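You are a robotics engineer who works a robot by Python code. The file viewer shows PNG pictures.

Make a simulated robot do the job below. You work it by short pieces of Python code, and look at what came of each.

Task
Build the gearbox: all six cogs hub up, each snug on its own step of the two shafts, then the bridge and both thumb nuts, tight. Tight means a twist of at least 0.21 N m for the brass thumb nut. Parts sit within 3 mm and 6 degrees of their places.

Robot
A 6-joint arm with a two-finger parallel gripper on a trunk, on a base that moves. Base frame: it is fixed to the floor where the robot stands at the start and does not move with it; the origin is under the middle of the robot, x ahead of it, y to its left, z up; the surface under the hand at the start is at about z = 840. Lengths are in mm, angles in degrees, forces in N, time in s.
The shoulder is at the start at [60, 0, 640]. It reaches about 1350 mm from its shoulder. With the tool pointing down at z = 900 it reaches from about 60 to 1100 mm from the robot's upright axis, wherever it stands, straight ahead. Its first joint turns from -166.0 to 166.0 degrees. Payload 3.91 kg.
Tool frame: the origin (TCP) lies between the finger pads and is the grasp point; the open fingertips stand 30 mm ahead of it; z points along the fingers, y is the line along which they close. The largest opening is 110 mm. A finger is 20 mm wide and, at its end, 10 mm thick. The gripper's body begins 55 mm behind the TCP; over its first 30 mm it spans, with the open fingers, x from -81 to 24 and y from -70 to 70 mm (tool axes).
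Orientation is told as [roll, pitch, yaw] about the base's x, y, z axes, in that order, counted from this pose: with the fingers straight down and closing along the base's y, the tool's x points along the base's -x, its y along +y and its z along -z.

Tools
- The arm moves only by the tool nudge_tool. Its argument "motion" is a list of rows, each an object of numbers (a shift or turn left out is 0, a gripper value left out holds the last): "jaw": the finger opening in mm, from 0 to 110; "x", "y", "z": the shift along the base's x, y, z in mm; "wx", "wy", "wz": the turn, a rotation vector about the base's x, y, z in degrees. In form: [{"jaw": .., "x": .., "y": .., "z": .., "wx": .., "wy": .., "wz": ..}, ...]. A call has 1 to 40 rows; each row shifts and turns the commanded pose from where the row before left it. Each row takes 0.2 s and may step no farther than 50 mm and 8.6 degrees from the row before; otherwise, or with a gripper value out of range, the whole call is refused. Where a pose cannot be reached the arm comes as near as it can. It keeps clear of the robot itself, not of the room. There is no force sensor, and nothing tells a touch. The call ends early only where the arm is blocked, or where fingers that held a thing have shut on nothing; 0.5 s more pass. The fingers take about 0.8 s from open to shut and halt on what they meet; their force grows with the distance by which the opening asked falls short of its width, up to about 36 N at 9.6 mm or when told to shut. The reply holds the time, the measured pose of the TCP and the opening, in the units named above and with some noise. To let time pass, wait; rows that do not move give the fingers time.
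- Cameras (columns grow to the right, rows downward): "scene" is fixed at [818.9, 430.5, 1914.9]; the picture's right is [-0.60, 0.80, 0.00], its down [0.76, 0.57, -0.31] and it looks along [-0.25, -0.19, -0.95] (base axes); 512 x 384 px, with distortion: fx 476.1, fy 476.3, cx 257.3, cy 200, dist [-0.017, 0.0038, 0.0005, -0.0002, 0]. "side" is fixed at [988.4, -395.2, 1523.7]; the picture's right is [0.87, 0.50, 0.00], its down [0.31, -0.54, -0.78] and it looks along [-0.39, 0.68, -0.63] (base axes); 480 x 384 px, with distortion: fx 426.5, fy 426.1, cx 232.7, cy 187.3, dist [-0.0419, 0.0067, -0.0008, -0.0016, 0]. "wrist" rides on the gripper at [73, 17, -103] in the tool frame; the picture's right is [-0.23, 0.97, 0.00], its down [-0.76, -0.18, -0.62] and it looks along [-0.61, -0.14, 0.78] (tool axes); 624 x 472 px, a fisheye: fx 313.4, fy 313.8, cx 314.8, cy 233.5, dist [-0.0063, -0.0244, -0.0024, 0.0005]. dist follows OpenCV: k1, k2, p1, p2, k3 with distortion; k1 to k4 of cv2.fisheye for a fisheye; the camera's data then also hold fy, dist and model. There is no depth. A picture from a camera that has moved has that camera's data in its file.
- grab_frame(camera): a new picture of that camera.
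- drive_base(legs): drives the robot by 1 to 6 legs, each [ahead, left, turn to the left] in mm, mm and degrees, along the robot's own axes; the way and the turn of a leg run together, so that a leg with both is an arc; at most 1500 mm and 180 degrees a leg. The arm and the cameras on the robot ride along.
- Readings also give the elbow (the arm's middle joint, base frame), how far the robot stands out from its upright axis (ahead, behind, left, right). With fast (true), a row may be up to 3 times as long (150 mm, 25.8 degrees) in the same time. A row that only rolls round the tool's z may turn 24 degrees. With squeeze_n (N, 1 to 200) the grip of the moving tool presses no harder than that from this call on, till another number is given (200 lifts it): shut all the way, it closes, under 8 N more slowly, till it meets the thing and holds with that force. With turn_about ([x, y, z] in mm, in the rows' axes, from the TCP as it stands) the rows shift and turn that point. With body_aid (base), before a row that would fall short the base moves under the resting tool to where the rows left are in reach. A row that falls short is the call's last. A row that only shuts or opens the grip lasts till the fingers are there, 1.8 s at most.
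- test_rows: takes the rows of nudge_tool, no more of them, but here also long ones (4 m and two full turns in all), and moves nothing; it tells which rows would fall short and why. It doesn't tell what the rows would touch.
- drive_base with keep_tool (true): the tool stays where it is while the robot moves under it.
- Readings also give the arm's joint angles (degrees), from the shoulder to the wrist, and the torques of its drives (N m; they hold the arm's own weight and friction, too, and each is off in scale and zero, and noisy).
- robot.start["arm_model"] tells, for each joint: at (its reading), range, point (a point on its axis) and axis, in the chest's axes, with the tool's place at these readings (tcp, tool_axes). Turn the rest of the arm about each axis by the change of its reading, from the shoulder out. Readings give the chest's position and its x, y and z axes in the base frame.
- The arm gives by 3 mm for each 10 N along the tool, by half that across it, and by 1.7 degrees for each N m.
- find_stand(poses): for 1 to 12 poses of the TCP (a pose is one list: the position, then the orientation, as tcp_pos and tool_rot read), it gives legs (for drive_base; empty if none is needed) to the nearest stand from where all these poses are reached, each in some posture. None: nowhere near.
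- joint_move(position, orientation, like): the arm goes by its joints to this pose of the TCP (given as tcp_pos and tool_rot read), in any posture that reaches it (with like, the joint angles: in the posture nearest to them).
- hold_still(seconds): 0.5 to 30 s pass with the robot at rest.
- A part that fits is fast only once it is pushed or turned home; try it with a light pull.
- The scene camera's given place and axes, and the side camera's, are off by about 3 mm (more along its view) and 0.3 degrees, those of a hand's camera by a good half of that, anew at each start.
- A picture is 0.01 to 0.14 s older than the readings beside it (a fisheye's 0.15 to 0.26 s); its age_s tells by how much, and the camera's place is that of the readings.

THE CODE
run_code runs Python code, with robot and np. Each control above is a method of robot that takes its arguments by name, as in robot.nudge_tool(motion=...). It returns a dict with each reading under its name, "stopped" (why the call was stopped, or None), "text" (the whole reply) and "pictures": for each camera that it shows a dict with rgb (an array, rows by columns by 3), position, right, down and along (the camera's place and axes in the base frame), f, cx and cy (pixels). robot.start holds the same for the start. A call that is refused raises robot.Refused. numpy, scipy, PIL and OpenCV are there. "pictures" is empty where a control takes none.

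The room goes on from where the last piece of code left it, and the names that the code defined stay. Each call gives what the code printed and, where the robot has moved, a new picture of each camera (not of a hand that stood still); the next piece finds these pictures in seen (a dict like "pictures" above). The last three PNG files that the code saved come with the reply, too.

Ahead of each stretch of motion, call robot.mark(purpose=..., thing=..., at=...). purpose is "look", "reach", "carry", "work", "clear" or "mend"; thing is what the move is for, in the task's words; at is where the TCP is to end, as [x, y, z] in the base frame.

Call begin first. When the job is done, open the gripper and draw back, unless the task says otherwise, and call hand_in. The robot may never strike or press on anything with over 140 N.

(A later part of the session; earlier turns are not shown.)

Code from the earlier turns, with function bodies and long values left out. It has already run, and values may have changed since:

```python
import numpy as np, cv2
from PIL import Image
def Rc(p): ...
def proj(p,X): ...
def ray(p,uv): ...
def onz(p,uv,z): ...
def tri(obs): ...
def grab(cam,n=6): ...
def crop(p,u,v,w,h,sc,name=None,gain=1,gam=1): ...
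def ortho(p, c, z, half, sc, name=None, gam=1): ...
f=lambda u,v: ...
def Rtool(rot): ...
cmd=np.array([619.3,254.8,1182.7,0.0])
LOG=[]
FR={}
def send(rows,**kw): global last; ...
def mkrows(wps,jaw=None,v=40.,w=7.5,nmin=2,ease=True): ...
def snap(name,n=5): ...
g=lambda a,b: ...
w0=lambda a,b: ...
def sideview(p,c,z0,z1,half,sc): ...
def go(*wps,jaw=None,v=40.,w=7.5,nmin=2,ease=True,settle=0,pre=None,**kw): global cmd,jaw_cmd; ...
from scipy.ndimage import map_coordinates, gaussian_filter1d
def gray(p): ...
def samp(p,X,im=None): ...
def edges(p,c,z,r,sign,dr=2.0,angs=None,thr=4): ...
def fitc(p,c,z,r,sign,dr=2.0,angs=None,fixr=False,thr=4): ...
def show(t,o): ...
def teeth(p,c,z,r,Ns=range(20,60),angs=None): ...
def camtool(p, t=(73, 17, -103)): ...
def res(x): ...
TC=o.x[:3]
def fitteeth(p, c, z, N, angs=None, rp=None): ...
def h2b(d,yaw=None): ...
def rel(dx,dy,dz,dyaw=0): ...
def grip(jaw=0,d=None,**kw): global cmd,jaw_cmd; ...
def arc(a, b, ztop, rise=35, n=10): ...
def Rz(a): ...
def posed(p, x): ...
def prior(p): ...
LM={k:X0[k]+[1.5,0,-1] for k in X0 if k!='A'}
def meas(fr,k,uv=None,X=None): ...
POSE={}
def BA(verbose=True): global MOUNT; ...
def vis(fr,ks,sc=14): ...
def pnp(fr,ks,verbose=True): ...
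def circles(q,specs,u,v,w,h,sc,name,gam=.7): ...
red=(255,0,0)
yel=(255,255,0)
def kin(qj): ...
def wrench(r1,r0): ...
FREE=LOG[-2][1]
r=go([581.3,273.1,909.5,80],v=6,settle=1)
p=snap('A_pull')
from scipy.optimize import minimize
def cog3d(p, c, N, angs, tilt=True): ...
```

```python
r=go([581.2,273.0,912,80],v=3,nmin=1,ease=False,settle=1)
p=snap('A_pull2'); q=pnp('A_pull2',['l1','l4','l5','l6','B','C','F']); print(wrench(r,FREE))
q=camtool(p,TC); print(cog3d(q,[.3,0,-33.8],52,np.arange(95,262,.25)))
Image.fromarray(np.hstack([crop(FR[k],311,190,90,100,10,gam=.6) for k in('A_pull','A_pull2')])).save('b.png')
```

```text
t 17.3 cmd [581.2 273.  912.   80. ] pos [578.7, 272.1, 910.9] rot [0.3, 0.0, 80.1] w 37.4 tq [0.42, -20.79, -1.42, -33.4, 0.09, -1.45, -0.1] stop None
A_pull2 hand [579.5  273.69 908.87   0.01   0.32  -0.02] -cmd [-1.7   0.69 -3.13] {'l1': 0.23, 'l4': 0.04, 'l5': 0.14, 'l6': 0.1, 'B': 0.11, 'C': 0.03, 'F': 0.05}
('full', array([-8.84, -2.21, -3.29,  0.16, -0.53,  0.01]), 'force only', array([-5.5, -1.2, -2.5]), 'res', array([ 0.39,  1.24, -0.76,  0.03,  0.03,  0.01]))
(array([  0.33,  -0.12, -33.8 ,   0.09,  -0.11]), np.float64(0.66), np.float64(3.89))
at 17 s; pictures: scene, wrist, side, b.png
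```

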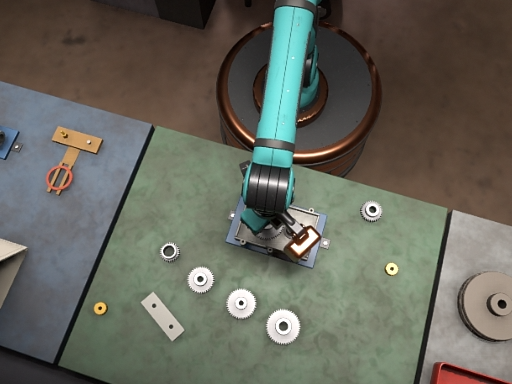

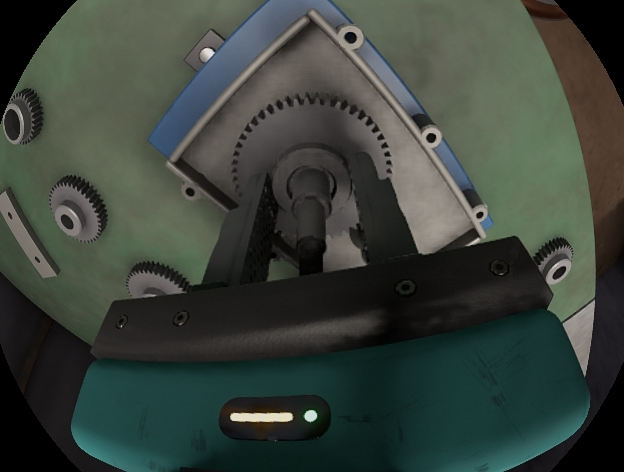

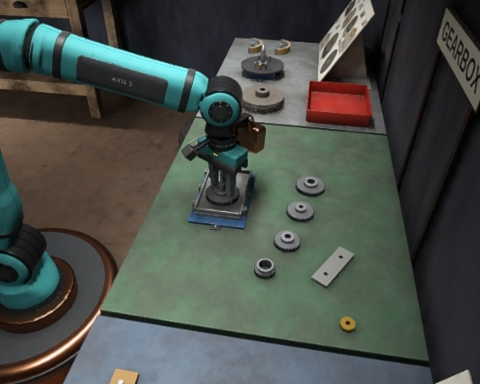

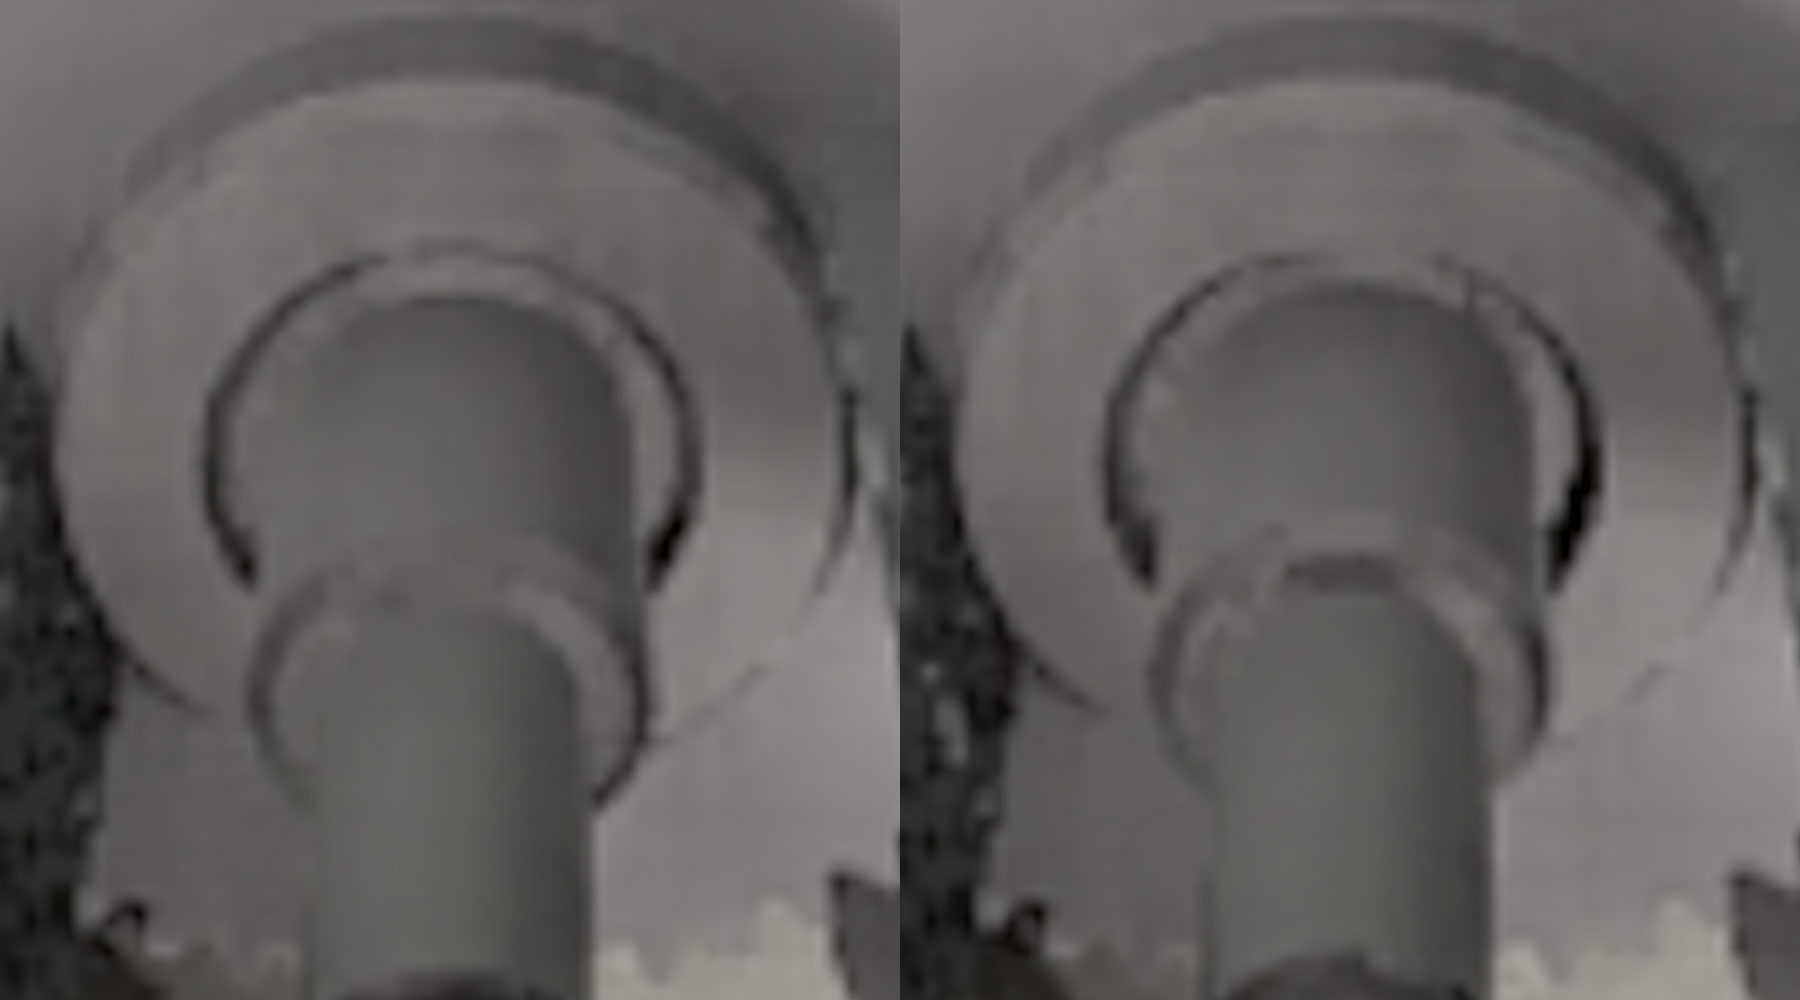

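```python
def bez(a,b,ztop,rise,drop,n=12):
    a=np.array(a,float);b=np.array(b,float)
    p0=a.copy();p0[2]+=rise; p3=b.copy();p3[2]+=drop
    p1=p0.copy();p1[2]=ztop[0]; p2=p3.copy();p2[2]=ztop[1]
    return [(1-t)**3*p0+3*t*(1-t)**2*p1+3*t*t*(1-t)*p2+t**3*p3 for t in np.linspace(0,1,n+1)]+[b]
r=go([581.2,273.0,905,80],v=5)
print(wrench(r,FREE))
robot.mark(purpose='clear',thing='largest cog',at=[580,273,990])
r=go([581.2,273,988,80],jaw=52,pre=[dict(jaw=52.)],v=30,settle=1)
p=snap('A_done'); q=pnp('A_done',['l1','l4','l5','l6','B','C','D','F','S1','S2','h1','h2'])
print(cog3d(q,[*LM['S1'][:2],874.3],52,np.arange(150,370,.25)))
crop(p,312,150,400,300,4,'a.png',gam=.8);
```

```text
t 18.1 cmd [581.2 273.  905.   80. ] pos [578.4, 272.3, 908.6] rot [0.2, 0.1, 80.1] w 37.4 tq [1.05, -17.07, -1.65, -27.05, 0.01, -1.58, -0.08] stop None
('full', array([-4.65,  1.17,  7.68, -0.51,  0.48,  0.03]), 'force only', array([-6. , -0.9,  7.2]), 'res', array([ 0.76, -0.79,  0.48,  0.05, -0.02,  0.03]))
t 19.8 cmd [581.2 273.  988.   80. ] pos [582.2, 272.1, 990.4] rot [0.1, -0.1, 80.1] w 52.5 tq [-0.65, -18.41, -1.52, -26.32, 0.25, -0.2, -0.04] stop None
A_done hand [582.74 272.52 985.75   0.12   0.23  -0.01] -cmd [ 1.54 -0.48 -2.25] {'l1': 0.18, 'l4': 0.01, 'l5': 0.08, 'l6': 0.15, 'B': 0.07, 'C': 0.1, 'D': 0.33, 'F': 0.09, 'S1': 0.08, 'h1': 0.07, 'h2': 0.12}
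(array([579.66, 274.21, 873.08,  -0.29,   0.55]), np.float64(0.654), np.float64(0.82))
at 20 s; pictures: scene, wrist, side, a.png
```

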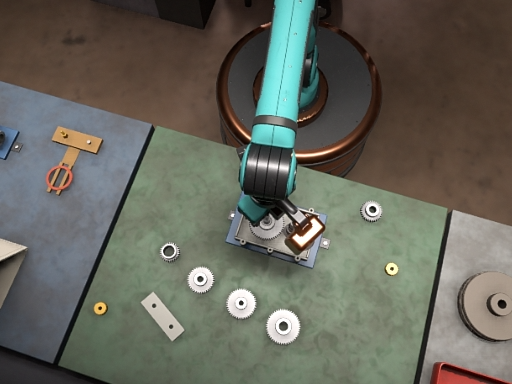

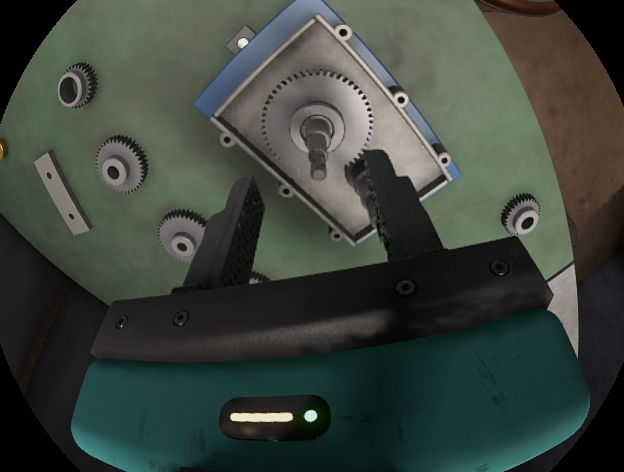

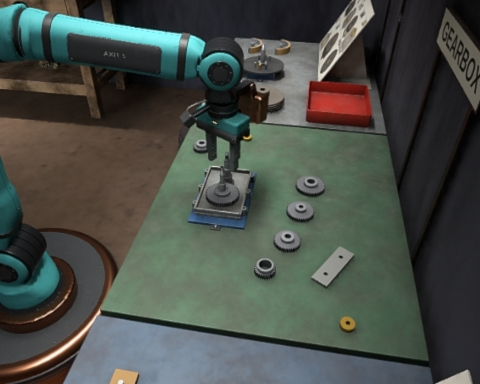

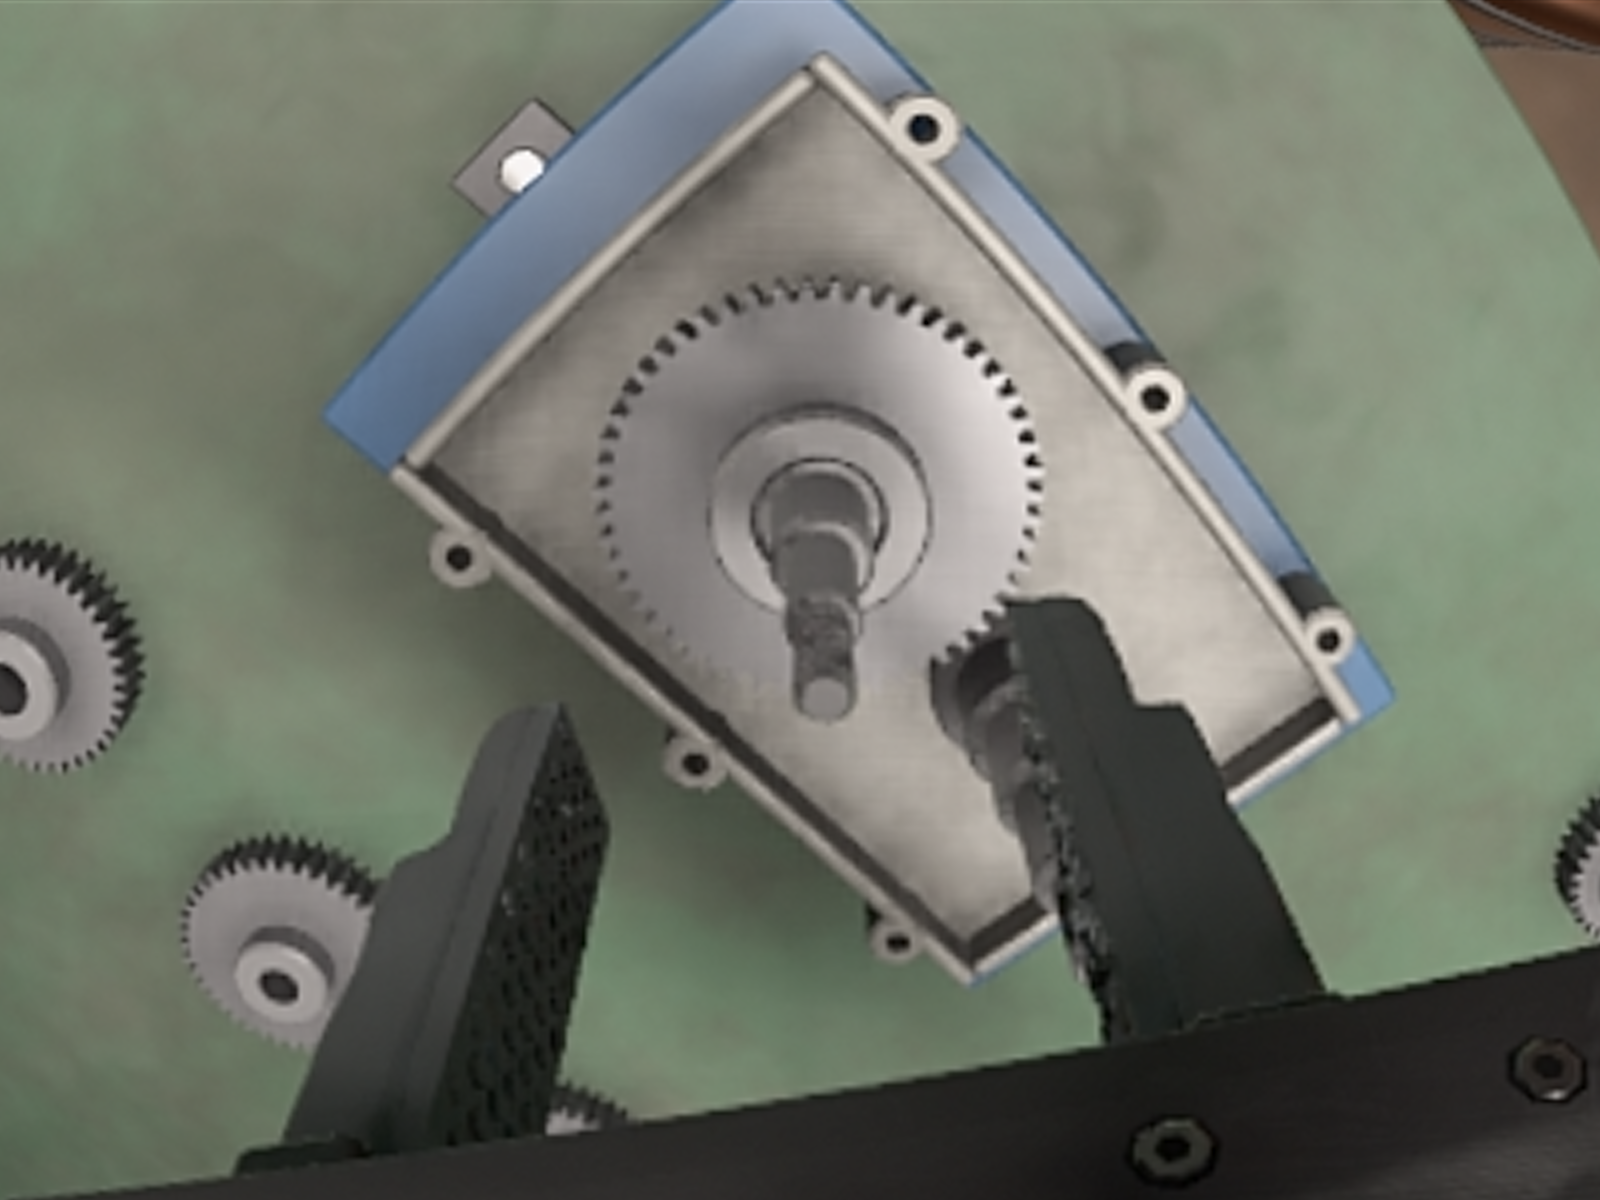

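```python
def inhand(p,d,z0=-22.5,c0=(0,0),dr=3.5,angs=None):
    q=camtool(p,TC); b=fitc(q,c0,z0,d/2,1,dr,angs); k=d/b['d']; C=q['position']
    X=C+(np.r_[b['c'],z0]-C)*k
    print('in hand',X.round(2),'(at z0:',b['c'].round(2),'d',round(b['d'],2),'n',b['n'],'mad',round(b['mad'],2),')'); return X
robot.mark(purpose='reach',thing='smallest cog',at=[762,134.5,883])
r=go(*bez(cmd,[763.5,134.8,886,80],(1015,990),6,25),v=32,settle=2)
p=snap('B_low'); X=inhand(p,26.5,-25)
crop(p,312,180,240,190,5,'a.png',gam=.8);
```

```text
t 22.5 cmd [763.5 134.8 886.   80. ] pos [762.4, 131.9, 888.1] rot [0.2, -0.1, 80.1] w 52.5 tq [-1.3, -30.31, -1.57, -25.51, 0.29, -0.3, -0.06] stop None
in hand [  1.38   0.92 -27.6 ] (at z0: [-0.06  1.27] d 25.98 n 90 mad 0.05 )
at 23 s; pictures: scene, wrist, side, a.png
```

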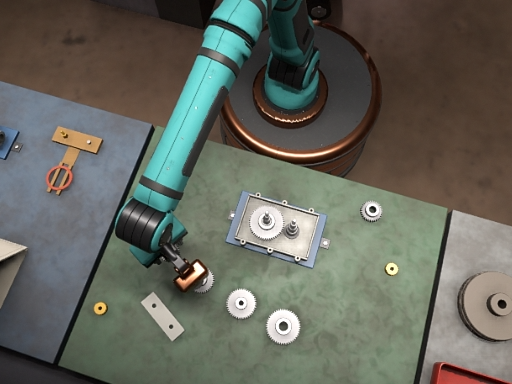

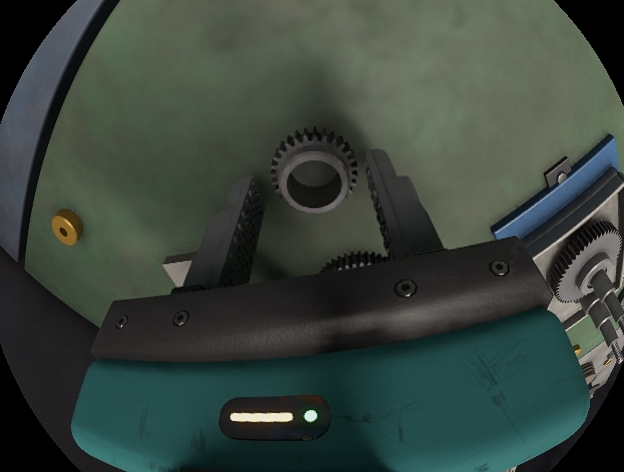

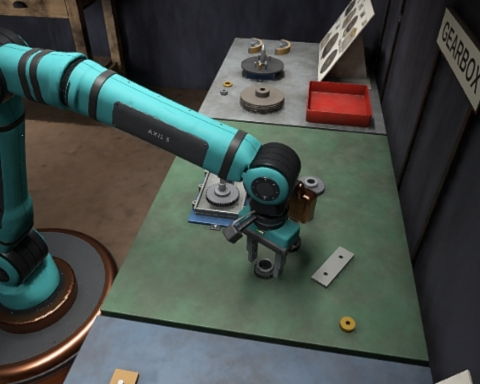

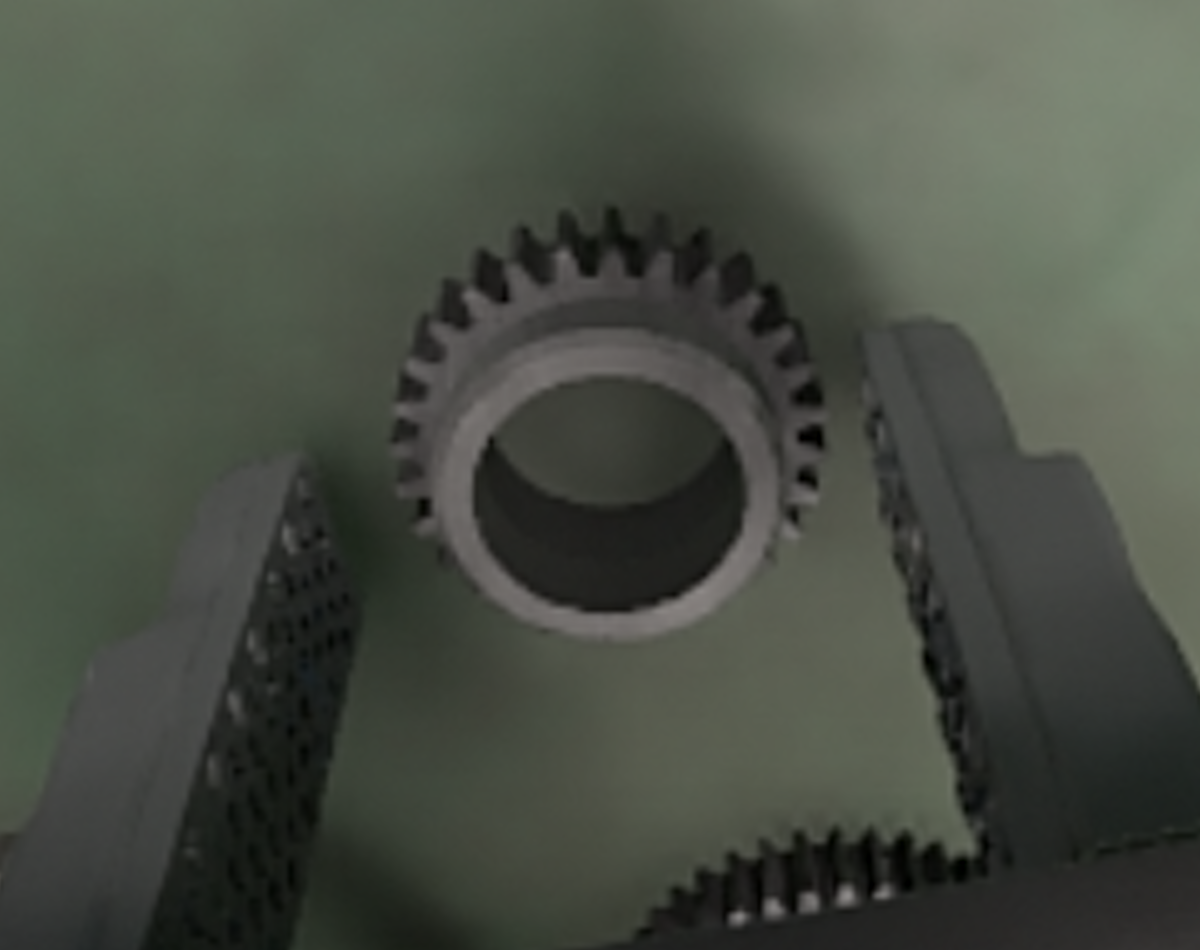

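```python
r=grip(0,rel(1.0,.9,-5.5))
p=snap('B_grip'); XB=inhand(p,26.5)
q=camtool(p,TC); print(teeth(q,XB,XB[2]-10,21,angs=np.arange(110,250,.25)), cog3d(q,XB-[0,0,10],28,np.arange(110,250,.25),tilt=False))
if 30<r['grip_width']<38:
    robot.mark(purpose='carry',thing='smallest cog',at=[559,330,906])
    r=go(*bez(cmd,[560.6,329.8,1000,80],(1030,1030),20,8),v=30,settle=2)
    p=snap('B_over'); q=pnp('B_over',['l1','l2','l4','l5','l6','C','D','F','S1','h1','h2']); XB2=inhand(p,26.5,dr=1.5)
    print('S2-bore',LM['S2']-(q['H']+q['R']@XB))
    print(cog3d(q,[*LM['S1'][:2],874.3],52,np.arange(0,360,.25)))
    crop(p,312,150,400,300,4,'a.png',gam=.8);
```

```text
t 23.9 cmd [762.79 135.94 880.5   80.  ] pos [759.5, 133.8, 882.0] rot [-0.1, -0.2, 80.0] w 33.4 tq [-0.99, -28.84, -1.42, -25.39, 0.14, -0.13, -0.02] stop None
in hand [ -1.23   0.02 -20.82] (at z0: [-0.28 -0.23] d 26.86 n 90 mad 0.1 )
(28, np.float64(11.8), np.float64(5.08)) (array([ -1.09,  -0.01, -31.04,  -0.87,   0.64]), np.float64(0.641), np.float64(5.05))
t 27.3 cmd [ 560.6  329.8 1000.    80. ] pos [558.9, 329.5, 1002.9] rot [0.0, 0.0, 80.0] w 33.4 tq [-1.29, -20.41, -1.45, -27.46, 0.35, -0.18, -0.07] stop None
B_over hand [ 560.36  328.93 1002.75    0.15    0.09   -0.03] -cmd [-0.24 -0.87  2.75] {'l1': 0.09, 'l2': 0.33, 'l5': 0.18, 'l6': 0.07, 'C': 0.07, 'D': 0.04, 'F': 0.1, 'S1': 0.15, 'h1': 0.12, 'h2': 0.08}
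in hand [ -0.98  -0.08 -21.14] (at z0: [-0.22 -0.28] d 26.79 n 72 mad 0.1 )
S2-bore [ -0.99003809   2.18668115 -30.68222149]
(array([580.23, 273.73, 872.05,   2.45,   0.77]), np.float64(0.547), np.float64(0.66))
at 27 s; pictures: scene, wrist, side, a.png
```

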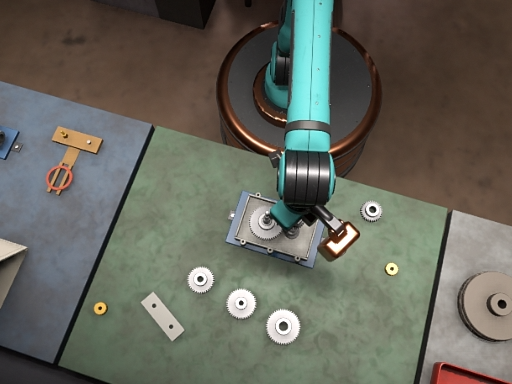

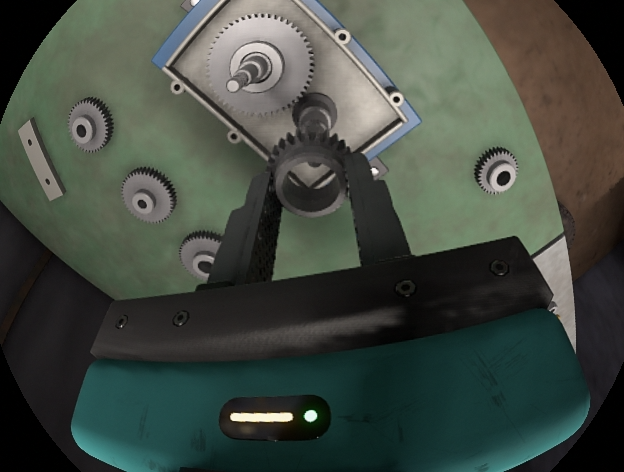

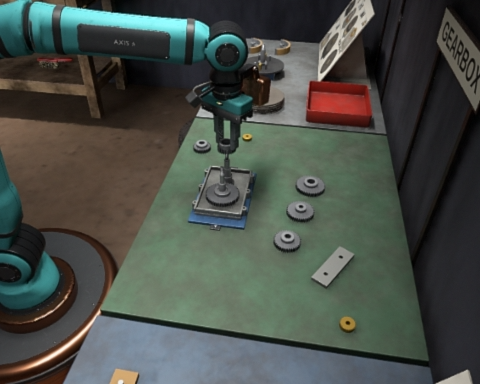

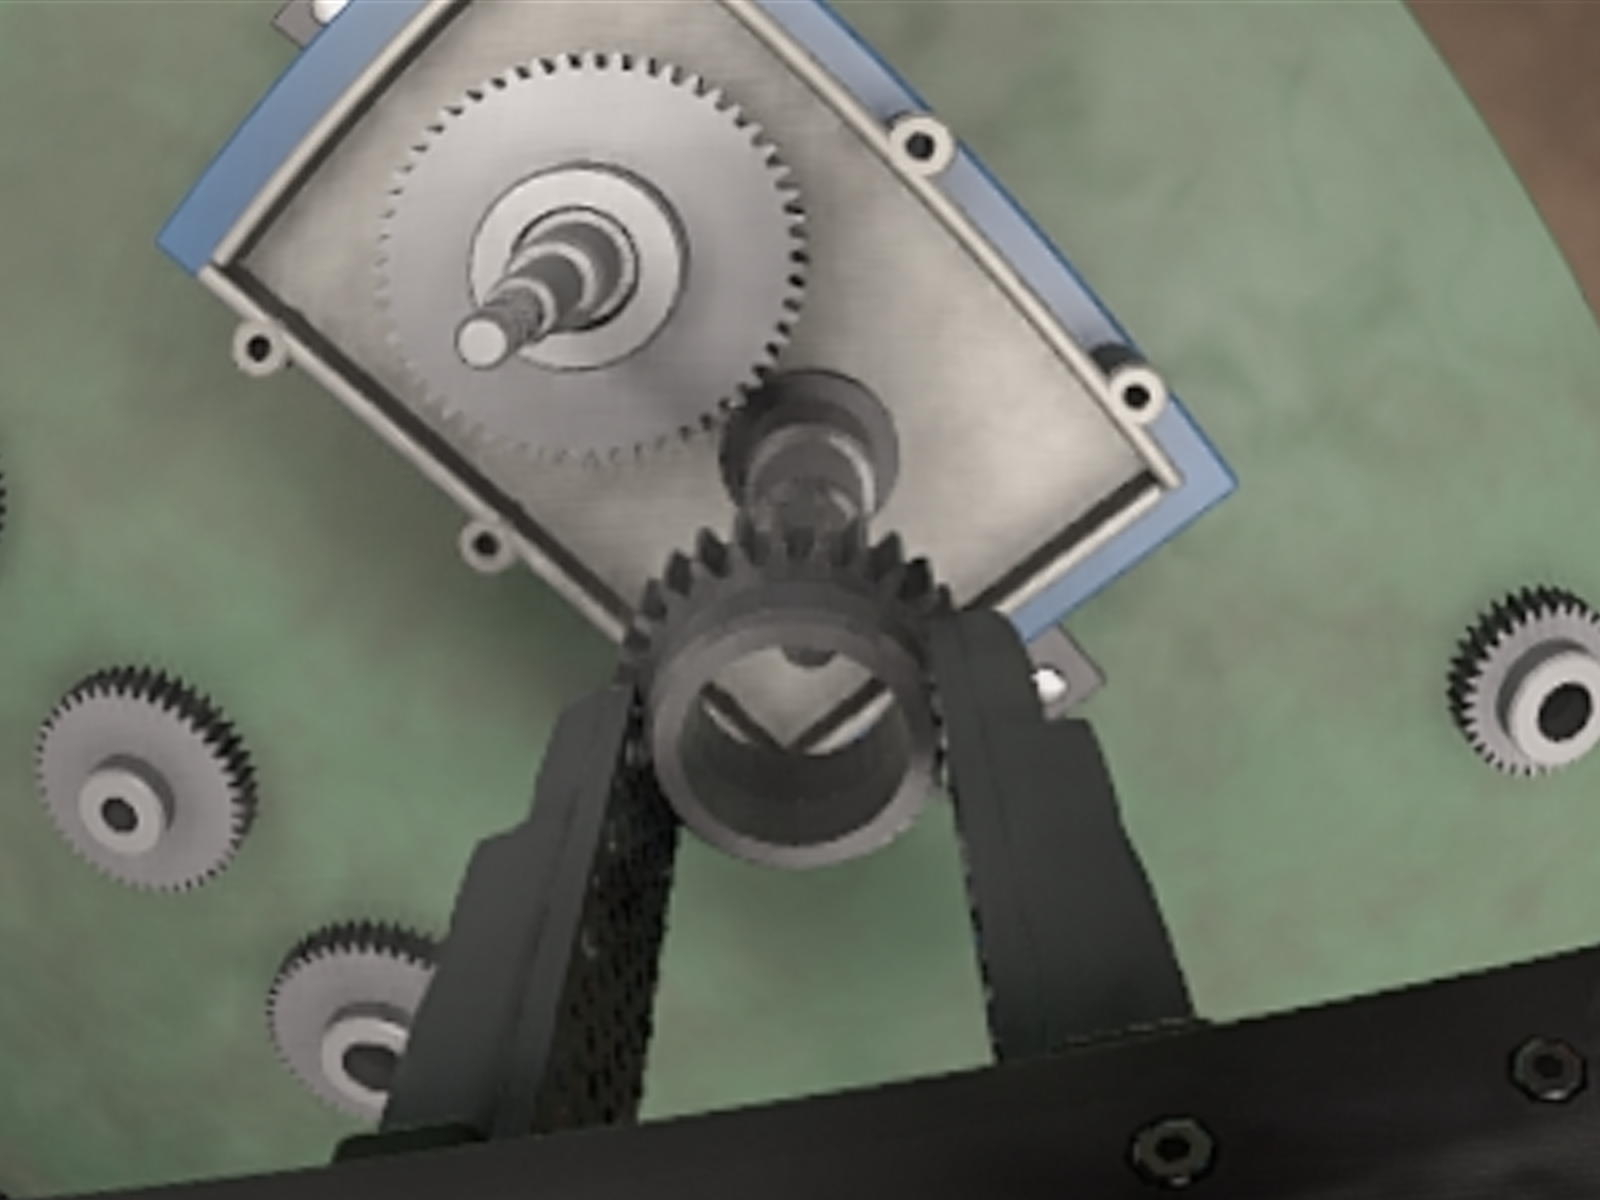

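```python
def meshyaw(ph1,N1,ph2h,N2,near=80):
    th=np.degrees(np.arctan2(*(LM['S2']-LM['S1'])[1::-1])); p1=360/N1;p2=360/N2
    al=(ph1-th)/p1; y=th+180+(.5-al)*p2-ph2h
    return near+((y-near+p2/2)%p2-p2/2)
print(cog3d(camtool(p,TC),XB-[0,0,10],28,np.arange(130,240,.25),tilt=False), meshyaw(.8,52,5.05,28))
XB=np.array([-1.1,0,-21.])
r=go([560.3,331.4,986,81],[560.3,331.4,931,81],v=18,settle=2); FREE=r
p=snap('B_in'); q=pnp('B_in',['l1','l2','l4','l5','l6','C','D','F','S1','h1','h2']); BA(False); q=posed(p,POSE['B_in'])
print(LM['S1'],LM['S2'],MOUNT); bore=q['H']+q['R']@XB
print('S2-bore',LM['S2']-bore)
print(cog3d(q,[*LM['S1'][:2],874.],52,np.arange(60,230,.25),tilt=False),teeth(q,LM['S1'],874,39,[52],np.arange(100,200,.25)))
S=LM['S2'];circles(q,[(S,S[2],3,red),(S,929.5,7,red),(S,907,7,red),(bore,bore[2],13.25,yel)],290,170,160,170,7,'a.png')
```

```text
(array([ -1.84,  -0.12, -29.32,   0.95,  -0.26]), np.float64(0.583), np.float64(4.1)) 81.05661573642472
t 28.7 cmd [560.3 331.4 931.   81. ] pos [558.9, 330.9, 932.2] rot [0.0, 0.1, 81.1] w 33.4 tq [-1.01, -20.63, -1.48, -27.14, 0.27, -0.3, -0.03] stop None
B_in hand [559.17 331.32 932.46   0.15   0.19   0.09] -cmd [-1.13 -0.08  1.46] {'l1': 0.01, 'l2': 0.36, 'l5': 0.09, 'l6': 0.04, 'C': 0.0, 'D': 0.05, 'F': 0.14, 'S1': 0.18, 'h2': 0.08}
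[579.4376007  273.15273329 950.92361018] [559.38288557 330.06689395 950.92647182] [ 0.23700228 -0.01380933 -0.0264744 ]
S2-bore [ 0.2075152  -0.22811922 39.69261012]
(array([579.62, 272.95, 874.71,   0.03,  -0.68]), np.float64(0.584), np.float64(6.92)) (52, np.float64(20.0), np.float64(6.89))
at 29 s; pictures: scene, wrist, side, a.png
```

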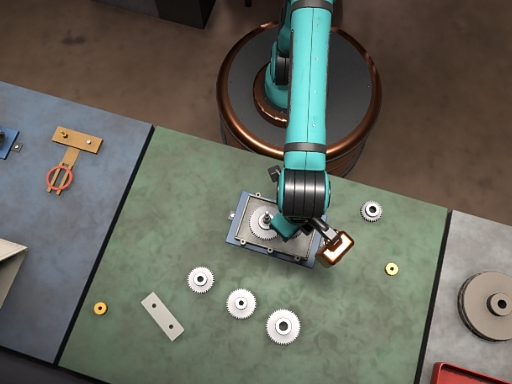

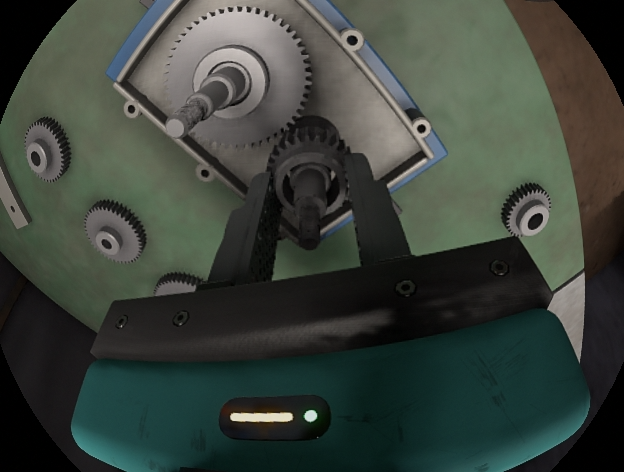

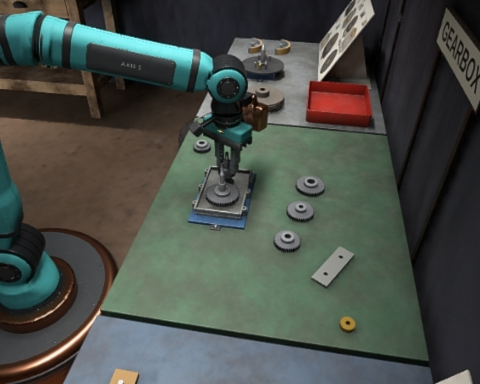

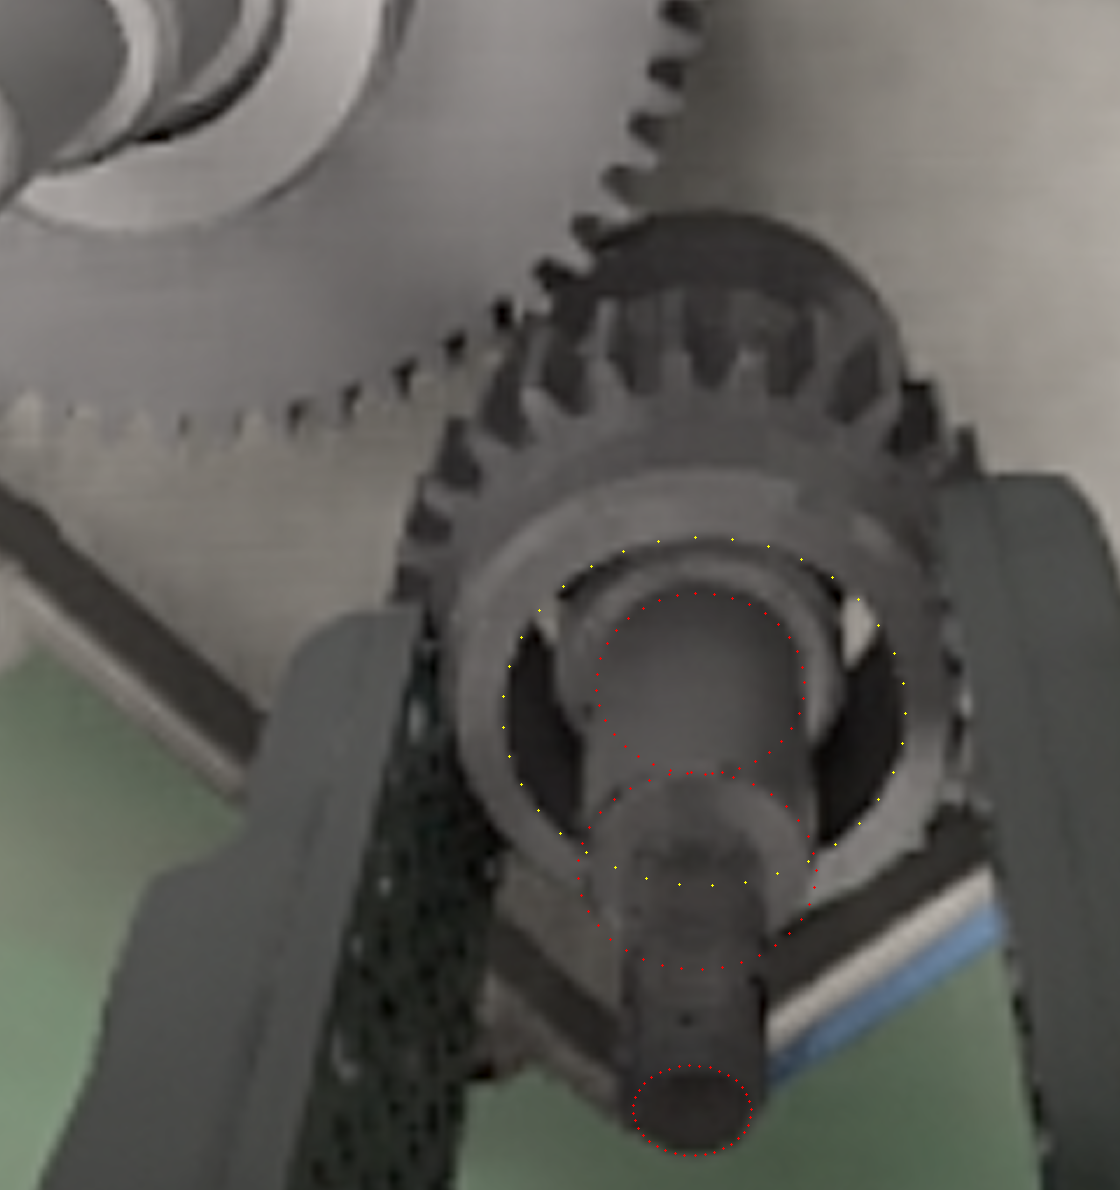

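```python
def meshview(q,N1,z1,ph1,c2,N2,z2,ph2,name):
    e=(LM['S2']-LM['S1'])[:2]; e/=np.linalg.norm(e); ims=[]
    for c,N,z,ph,sg in((LM['S1'][:2],N1,z1,ph1,1),(np.array(c2[:2]),N2,z2,ph2,-1)):
        m=c+sg*e*.75*N; o=ortho(q,m,z,20,18,gam=.6).copy(); cv2.drawMarker(o,(360,360),(255,255,0),0,14)
        for k in range(N):
            a=np.radians(ph+k*360/N)
            for rr in(-1.5,0,1.5):
                t=(c+(.75*N+rr)*np.array([np.cos(a),np.sin(a)])-m)*18; cv2.circle(o,(int(360+t[0]),int(360-t[1])),2,(255,0,0),-1)
        ims.append(o)
    Image.fromarray(np.hstack(ims)).save(name)
ph1=teeth(q,LM['S1'],874.3,38.5,[52],np.arange(85,150,.25)); ph2=teeth(q,bore,bore[2]-10.3,20.5,[28],np.arange(215,305,.25)); print(ph1,ph2,meshyaw(ph1[2],52,ph2[2]-81,28))
meshview(q,52,874.3,ph1[2],bore,28,bore[2]-10.3,ph2[2],'a.png')
```

```text
(52, np.float64(16.3), np.float64(0.03)) (28, np.float64(9.0), np.float64(8.9)) 82.50375520106205
at 29 s; pictures: a.png
```

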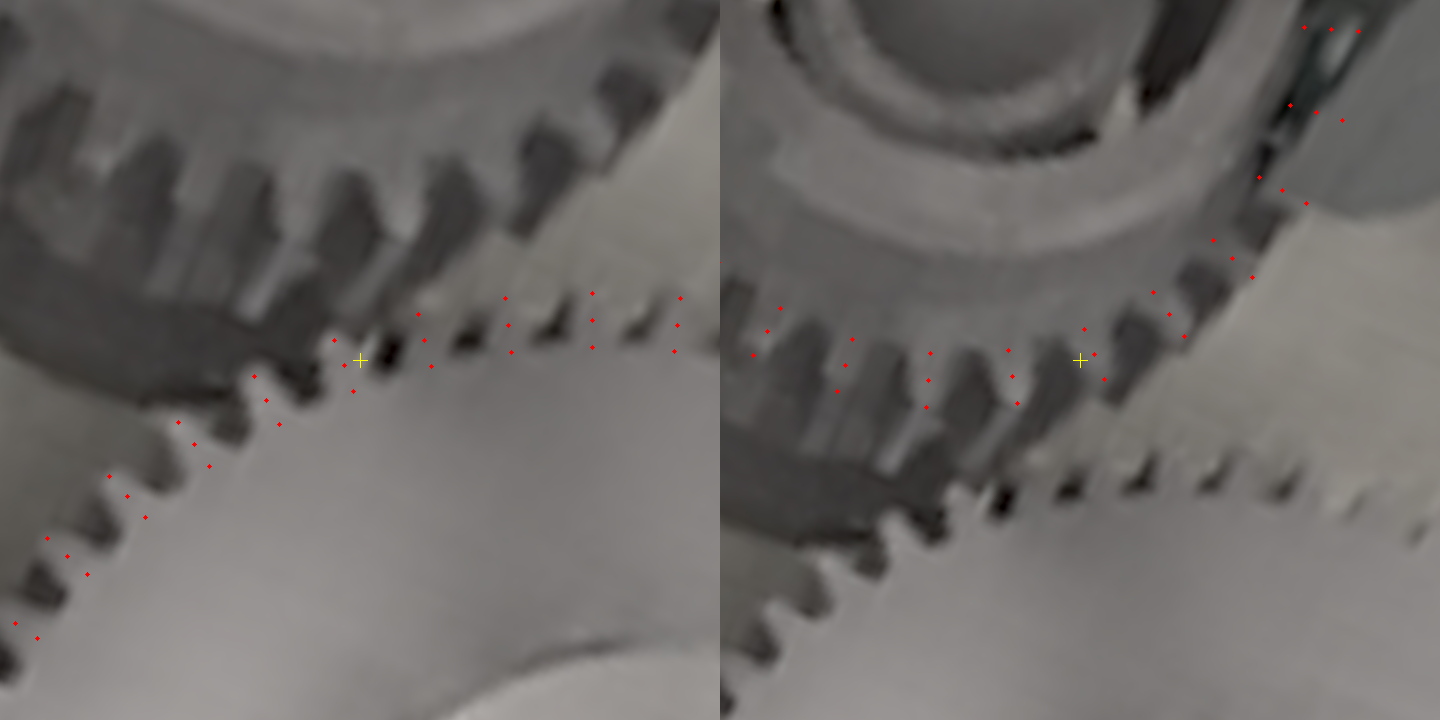

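```python
ALL=['l1','l2','l3','l4','l5','l6','C','D','E','F','S1','S2','h1','h2']
def fz(r): return wrench(r,FREE)[3][2]
r=go([560.5,331.2,926,82.4],[560.5,331.2,912.5,82.4],v=7); print(wrench(r,FREE))
if fz(r)<7:
    r=go([560.5,331.2,900.5,82.4],v=6,settle=1); print(wrench(r,FREE))
p=snap('B_seat'); q=pnp('B_seat',['l1','l2','l4','l5','l6','C','D','F','S1'])
X=inhand(p,26.5,-21,(-1,0),1.2,np.arange(40,300,3.)); print('hub top',q['H']+q['R']@X,q['H']+q['R']@XB)
crop(p,290,150,260,220,5,'a.png',gam=.7);
```

```text
t 29.9 cmd [560.5 331.2 912.5  82.4] pos [558.7, 330.7, 914.1] rot [0.2, 0.3, 82.1] w 33.4 tq [-0.91, -19.88, -1.48, -26.96, 0.34, -0.71, -0.03] stop None
('full', array([-0.79, -0.33,  1.27, -0.22,  0.14, -0.  ]), 'force only', array([-1.3, -1.1,  1.1]), 'res', array([ 0.24, -0.3 ,  0.19,  0.02, -0.01, -0.  ]))
t 30.9 cmd [560.5 331.2 900.5  82.4] pos [559.4, 330.1, 905.5] rot [0.0, -0.1, 82.2] w 33.4 tq [-1.15, -15.4, -1.45, -20.79, 0.32, -0.35, -0.02] stop None
('full', array([ 2.61,  1.44, 11.28, -0.37,  0.56,  0.01]), 'force only', array([-0. , -0.3, 10.6]), 'res', array([-0.01, -1.11,  0.7 , -0.  , -0.03,  0.01]))
B_seat hand [559.22 330.37 905.51   0.21  -0.05  -0.29] -cmd [-1.28 -0.83  5.01] {'l1': 0.06, 'l2': 0.14, 'l5': 0.16, 'l6': 0.1, 'C': 0.1, 'D': 0.09, 'F': 0.03, 'S1': 0.06}
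in hand [ -1.53   0.04 -20.18] (at z0: [-1.06 -0.08] d 26.68 n 85 mad 0.1 )
hub top [558.98985777 328.93331071 885.32961255] [559.09206077 329.35357294 884.50940886]
at 31 s; pictures: scene, wrist, side, a.png
```

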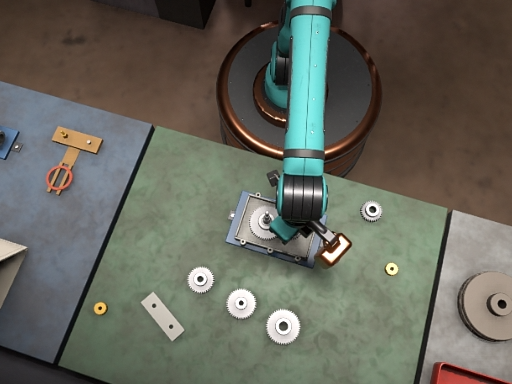

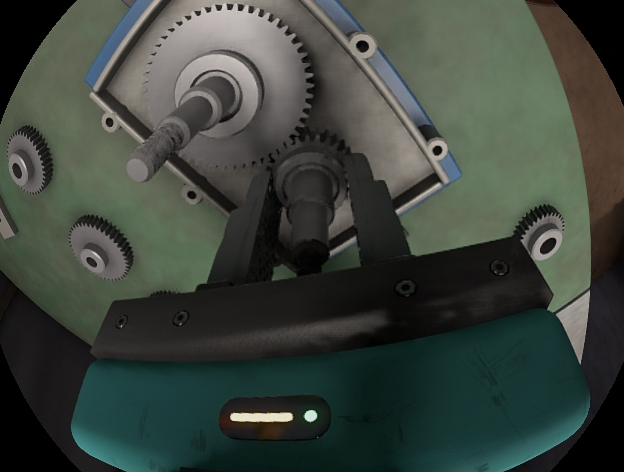

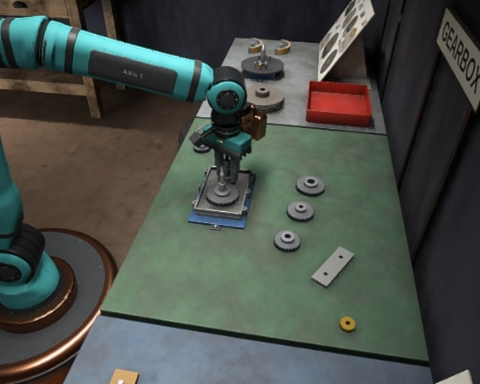

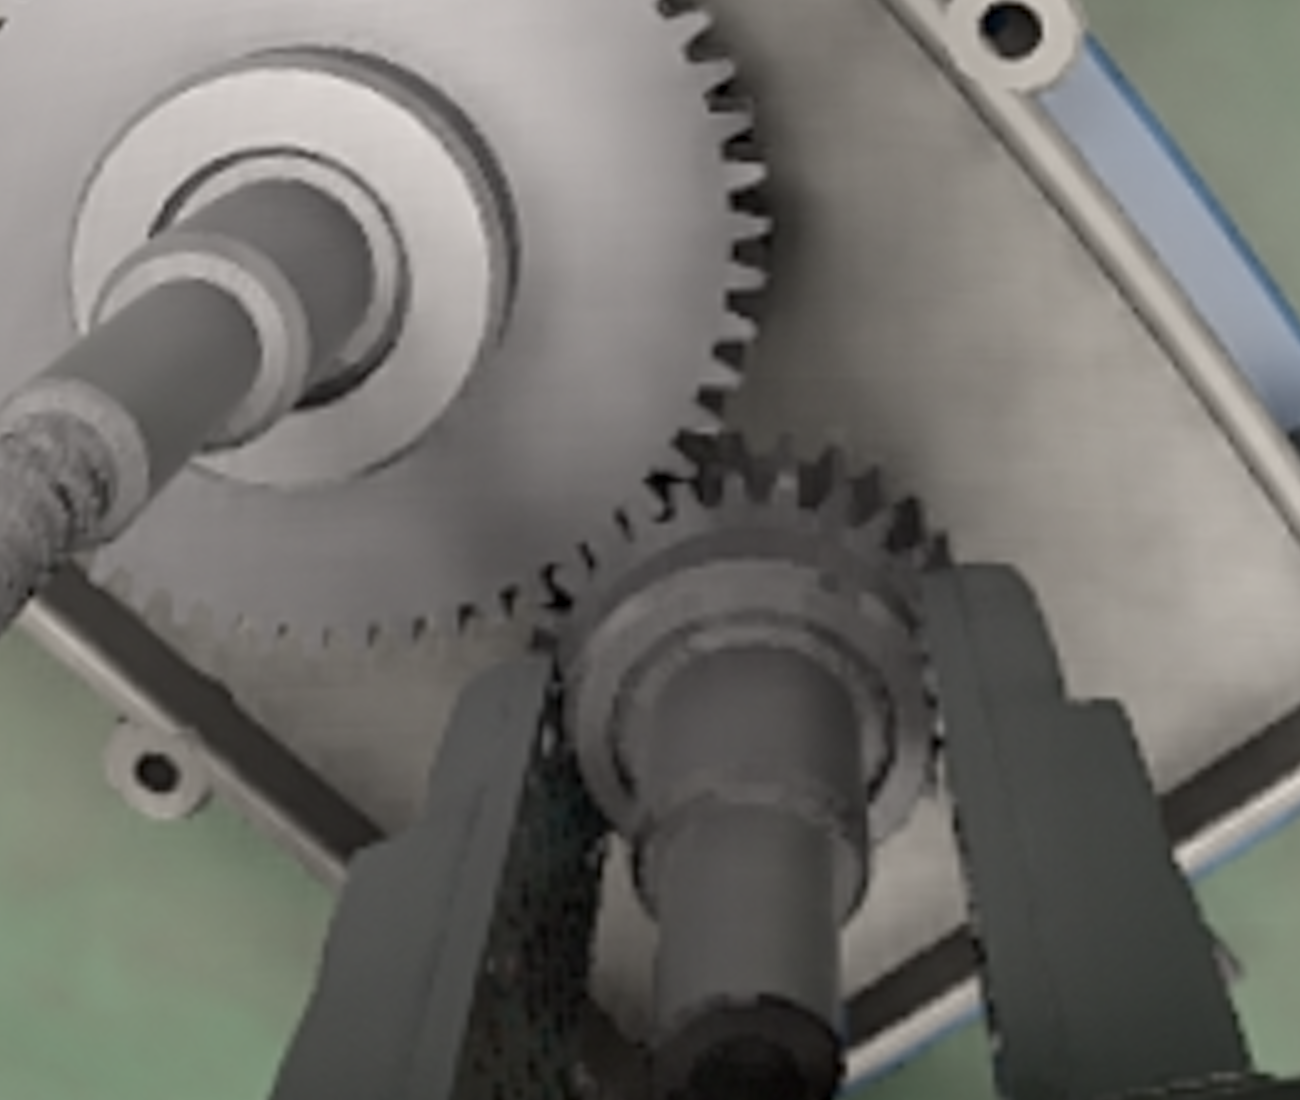

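```python
def release_and_reach(unload,jaw,what,nxt,target,ztop=(1015,990),zclear=992,drop=25):
    global cmd
    robot.mark(purpose='clear',thing=what,at=[float(cmd[0]),float(cmd[1]),zclear])
    cmd=cmd+[0,0,unload,0]
    go([cmd[0],cmd[1],zclear,cmd[3]],jaw=jaw,pre=[dict(z=float(unload)),dict(jaw=float(jaw))],v=32)
    robot.mark(purpose='reach',thing=nxt,at=[float(v) for v in target[:3]])
    return go(*bez(cmd,target,ztop,2,drop),v=32,settle=2)
print(LM['F'])
r=release_and_reach(3.8,48,'smallest cog','cog with 17 mm bore',[LM['F'][0]+1,LM['F'][1]+.6,885,80])
p=snap('F_low'); X=inhand(p,17.5,-26); print(teeth(camtool(p,TC),X,X[2]-10,24,angs=np.arange(110,250,.25)))
crop(p,312,180,240,190,5,'a.png',gam=.8);
```

```text
[404.62595789 451.85102636 859.99715323]
t 33.2 cmd [560.5 331.2 992.   82.4] pos [558.1, 330.7, 992.8] rot [0.0, 0.0, 82.2] w 48.2 tq [-1.5, -19.4, -1.52, -26.35, 0.23, -0.24, -0.03] stop None
t 35.7 cmd [405.63 452.45 885.    80.  ] pos [402.8, 452.7, 884.5] rot [-0.3, 0.0, 80.0] w 48.2 tq [-0.55, -18.13, -1.41, -25.76, 0.34, -0.39, -0.07] stop None
in hand [ -2.71  -1.05 -23.93] (at z0: [-1.6  -1.36] d 17.78 n 90 mad 0.06 )
(32, np.float64(17.1), np.float64(6.2))
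at 36 s; pictures: scene, wrist, side, a.png
```

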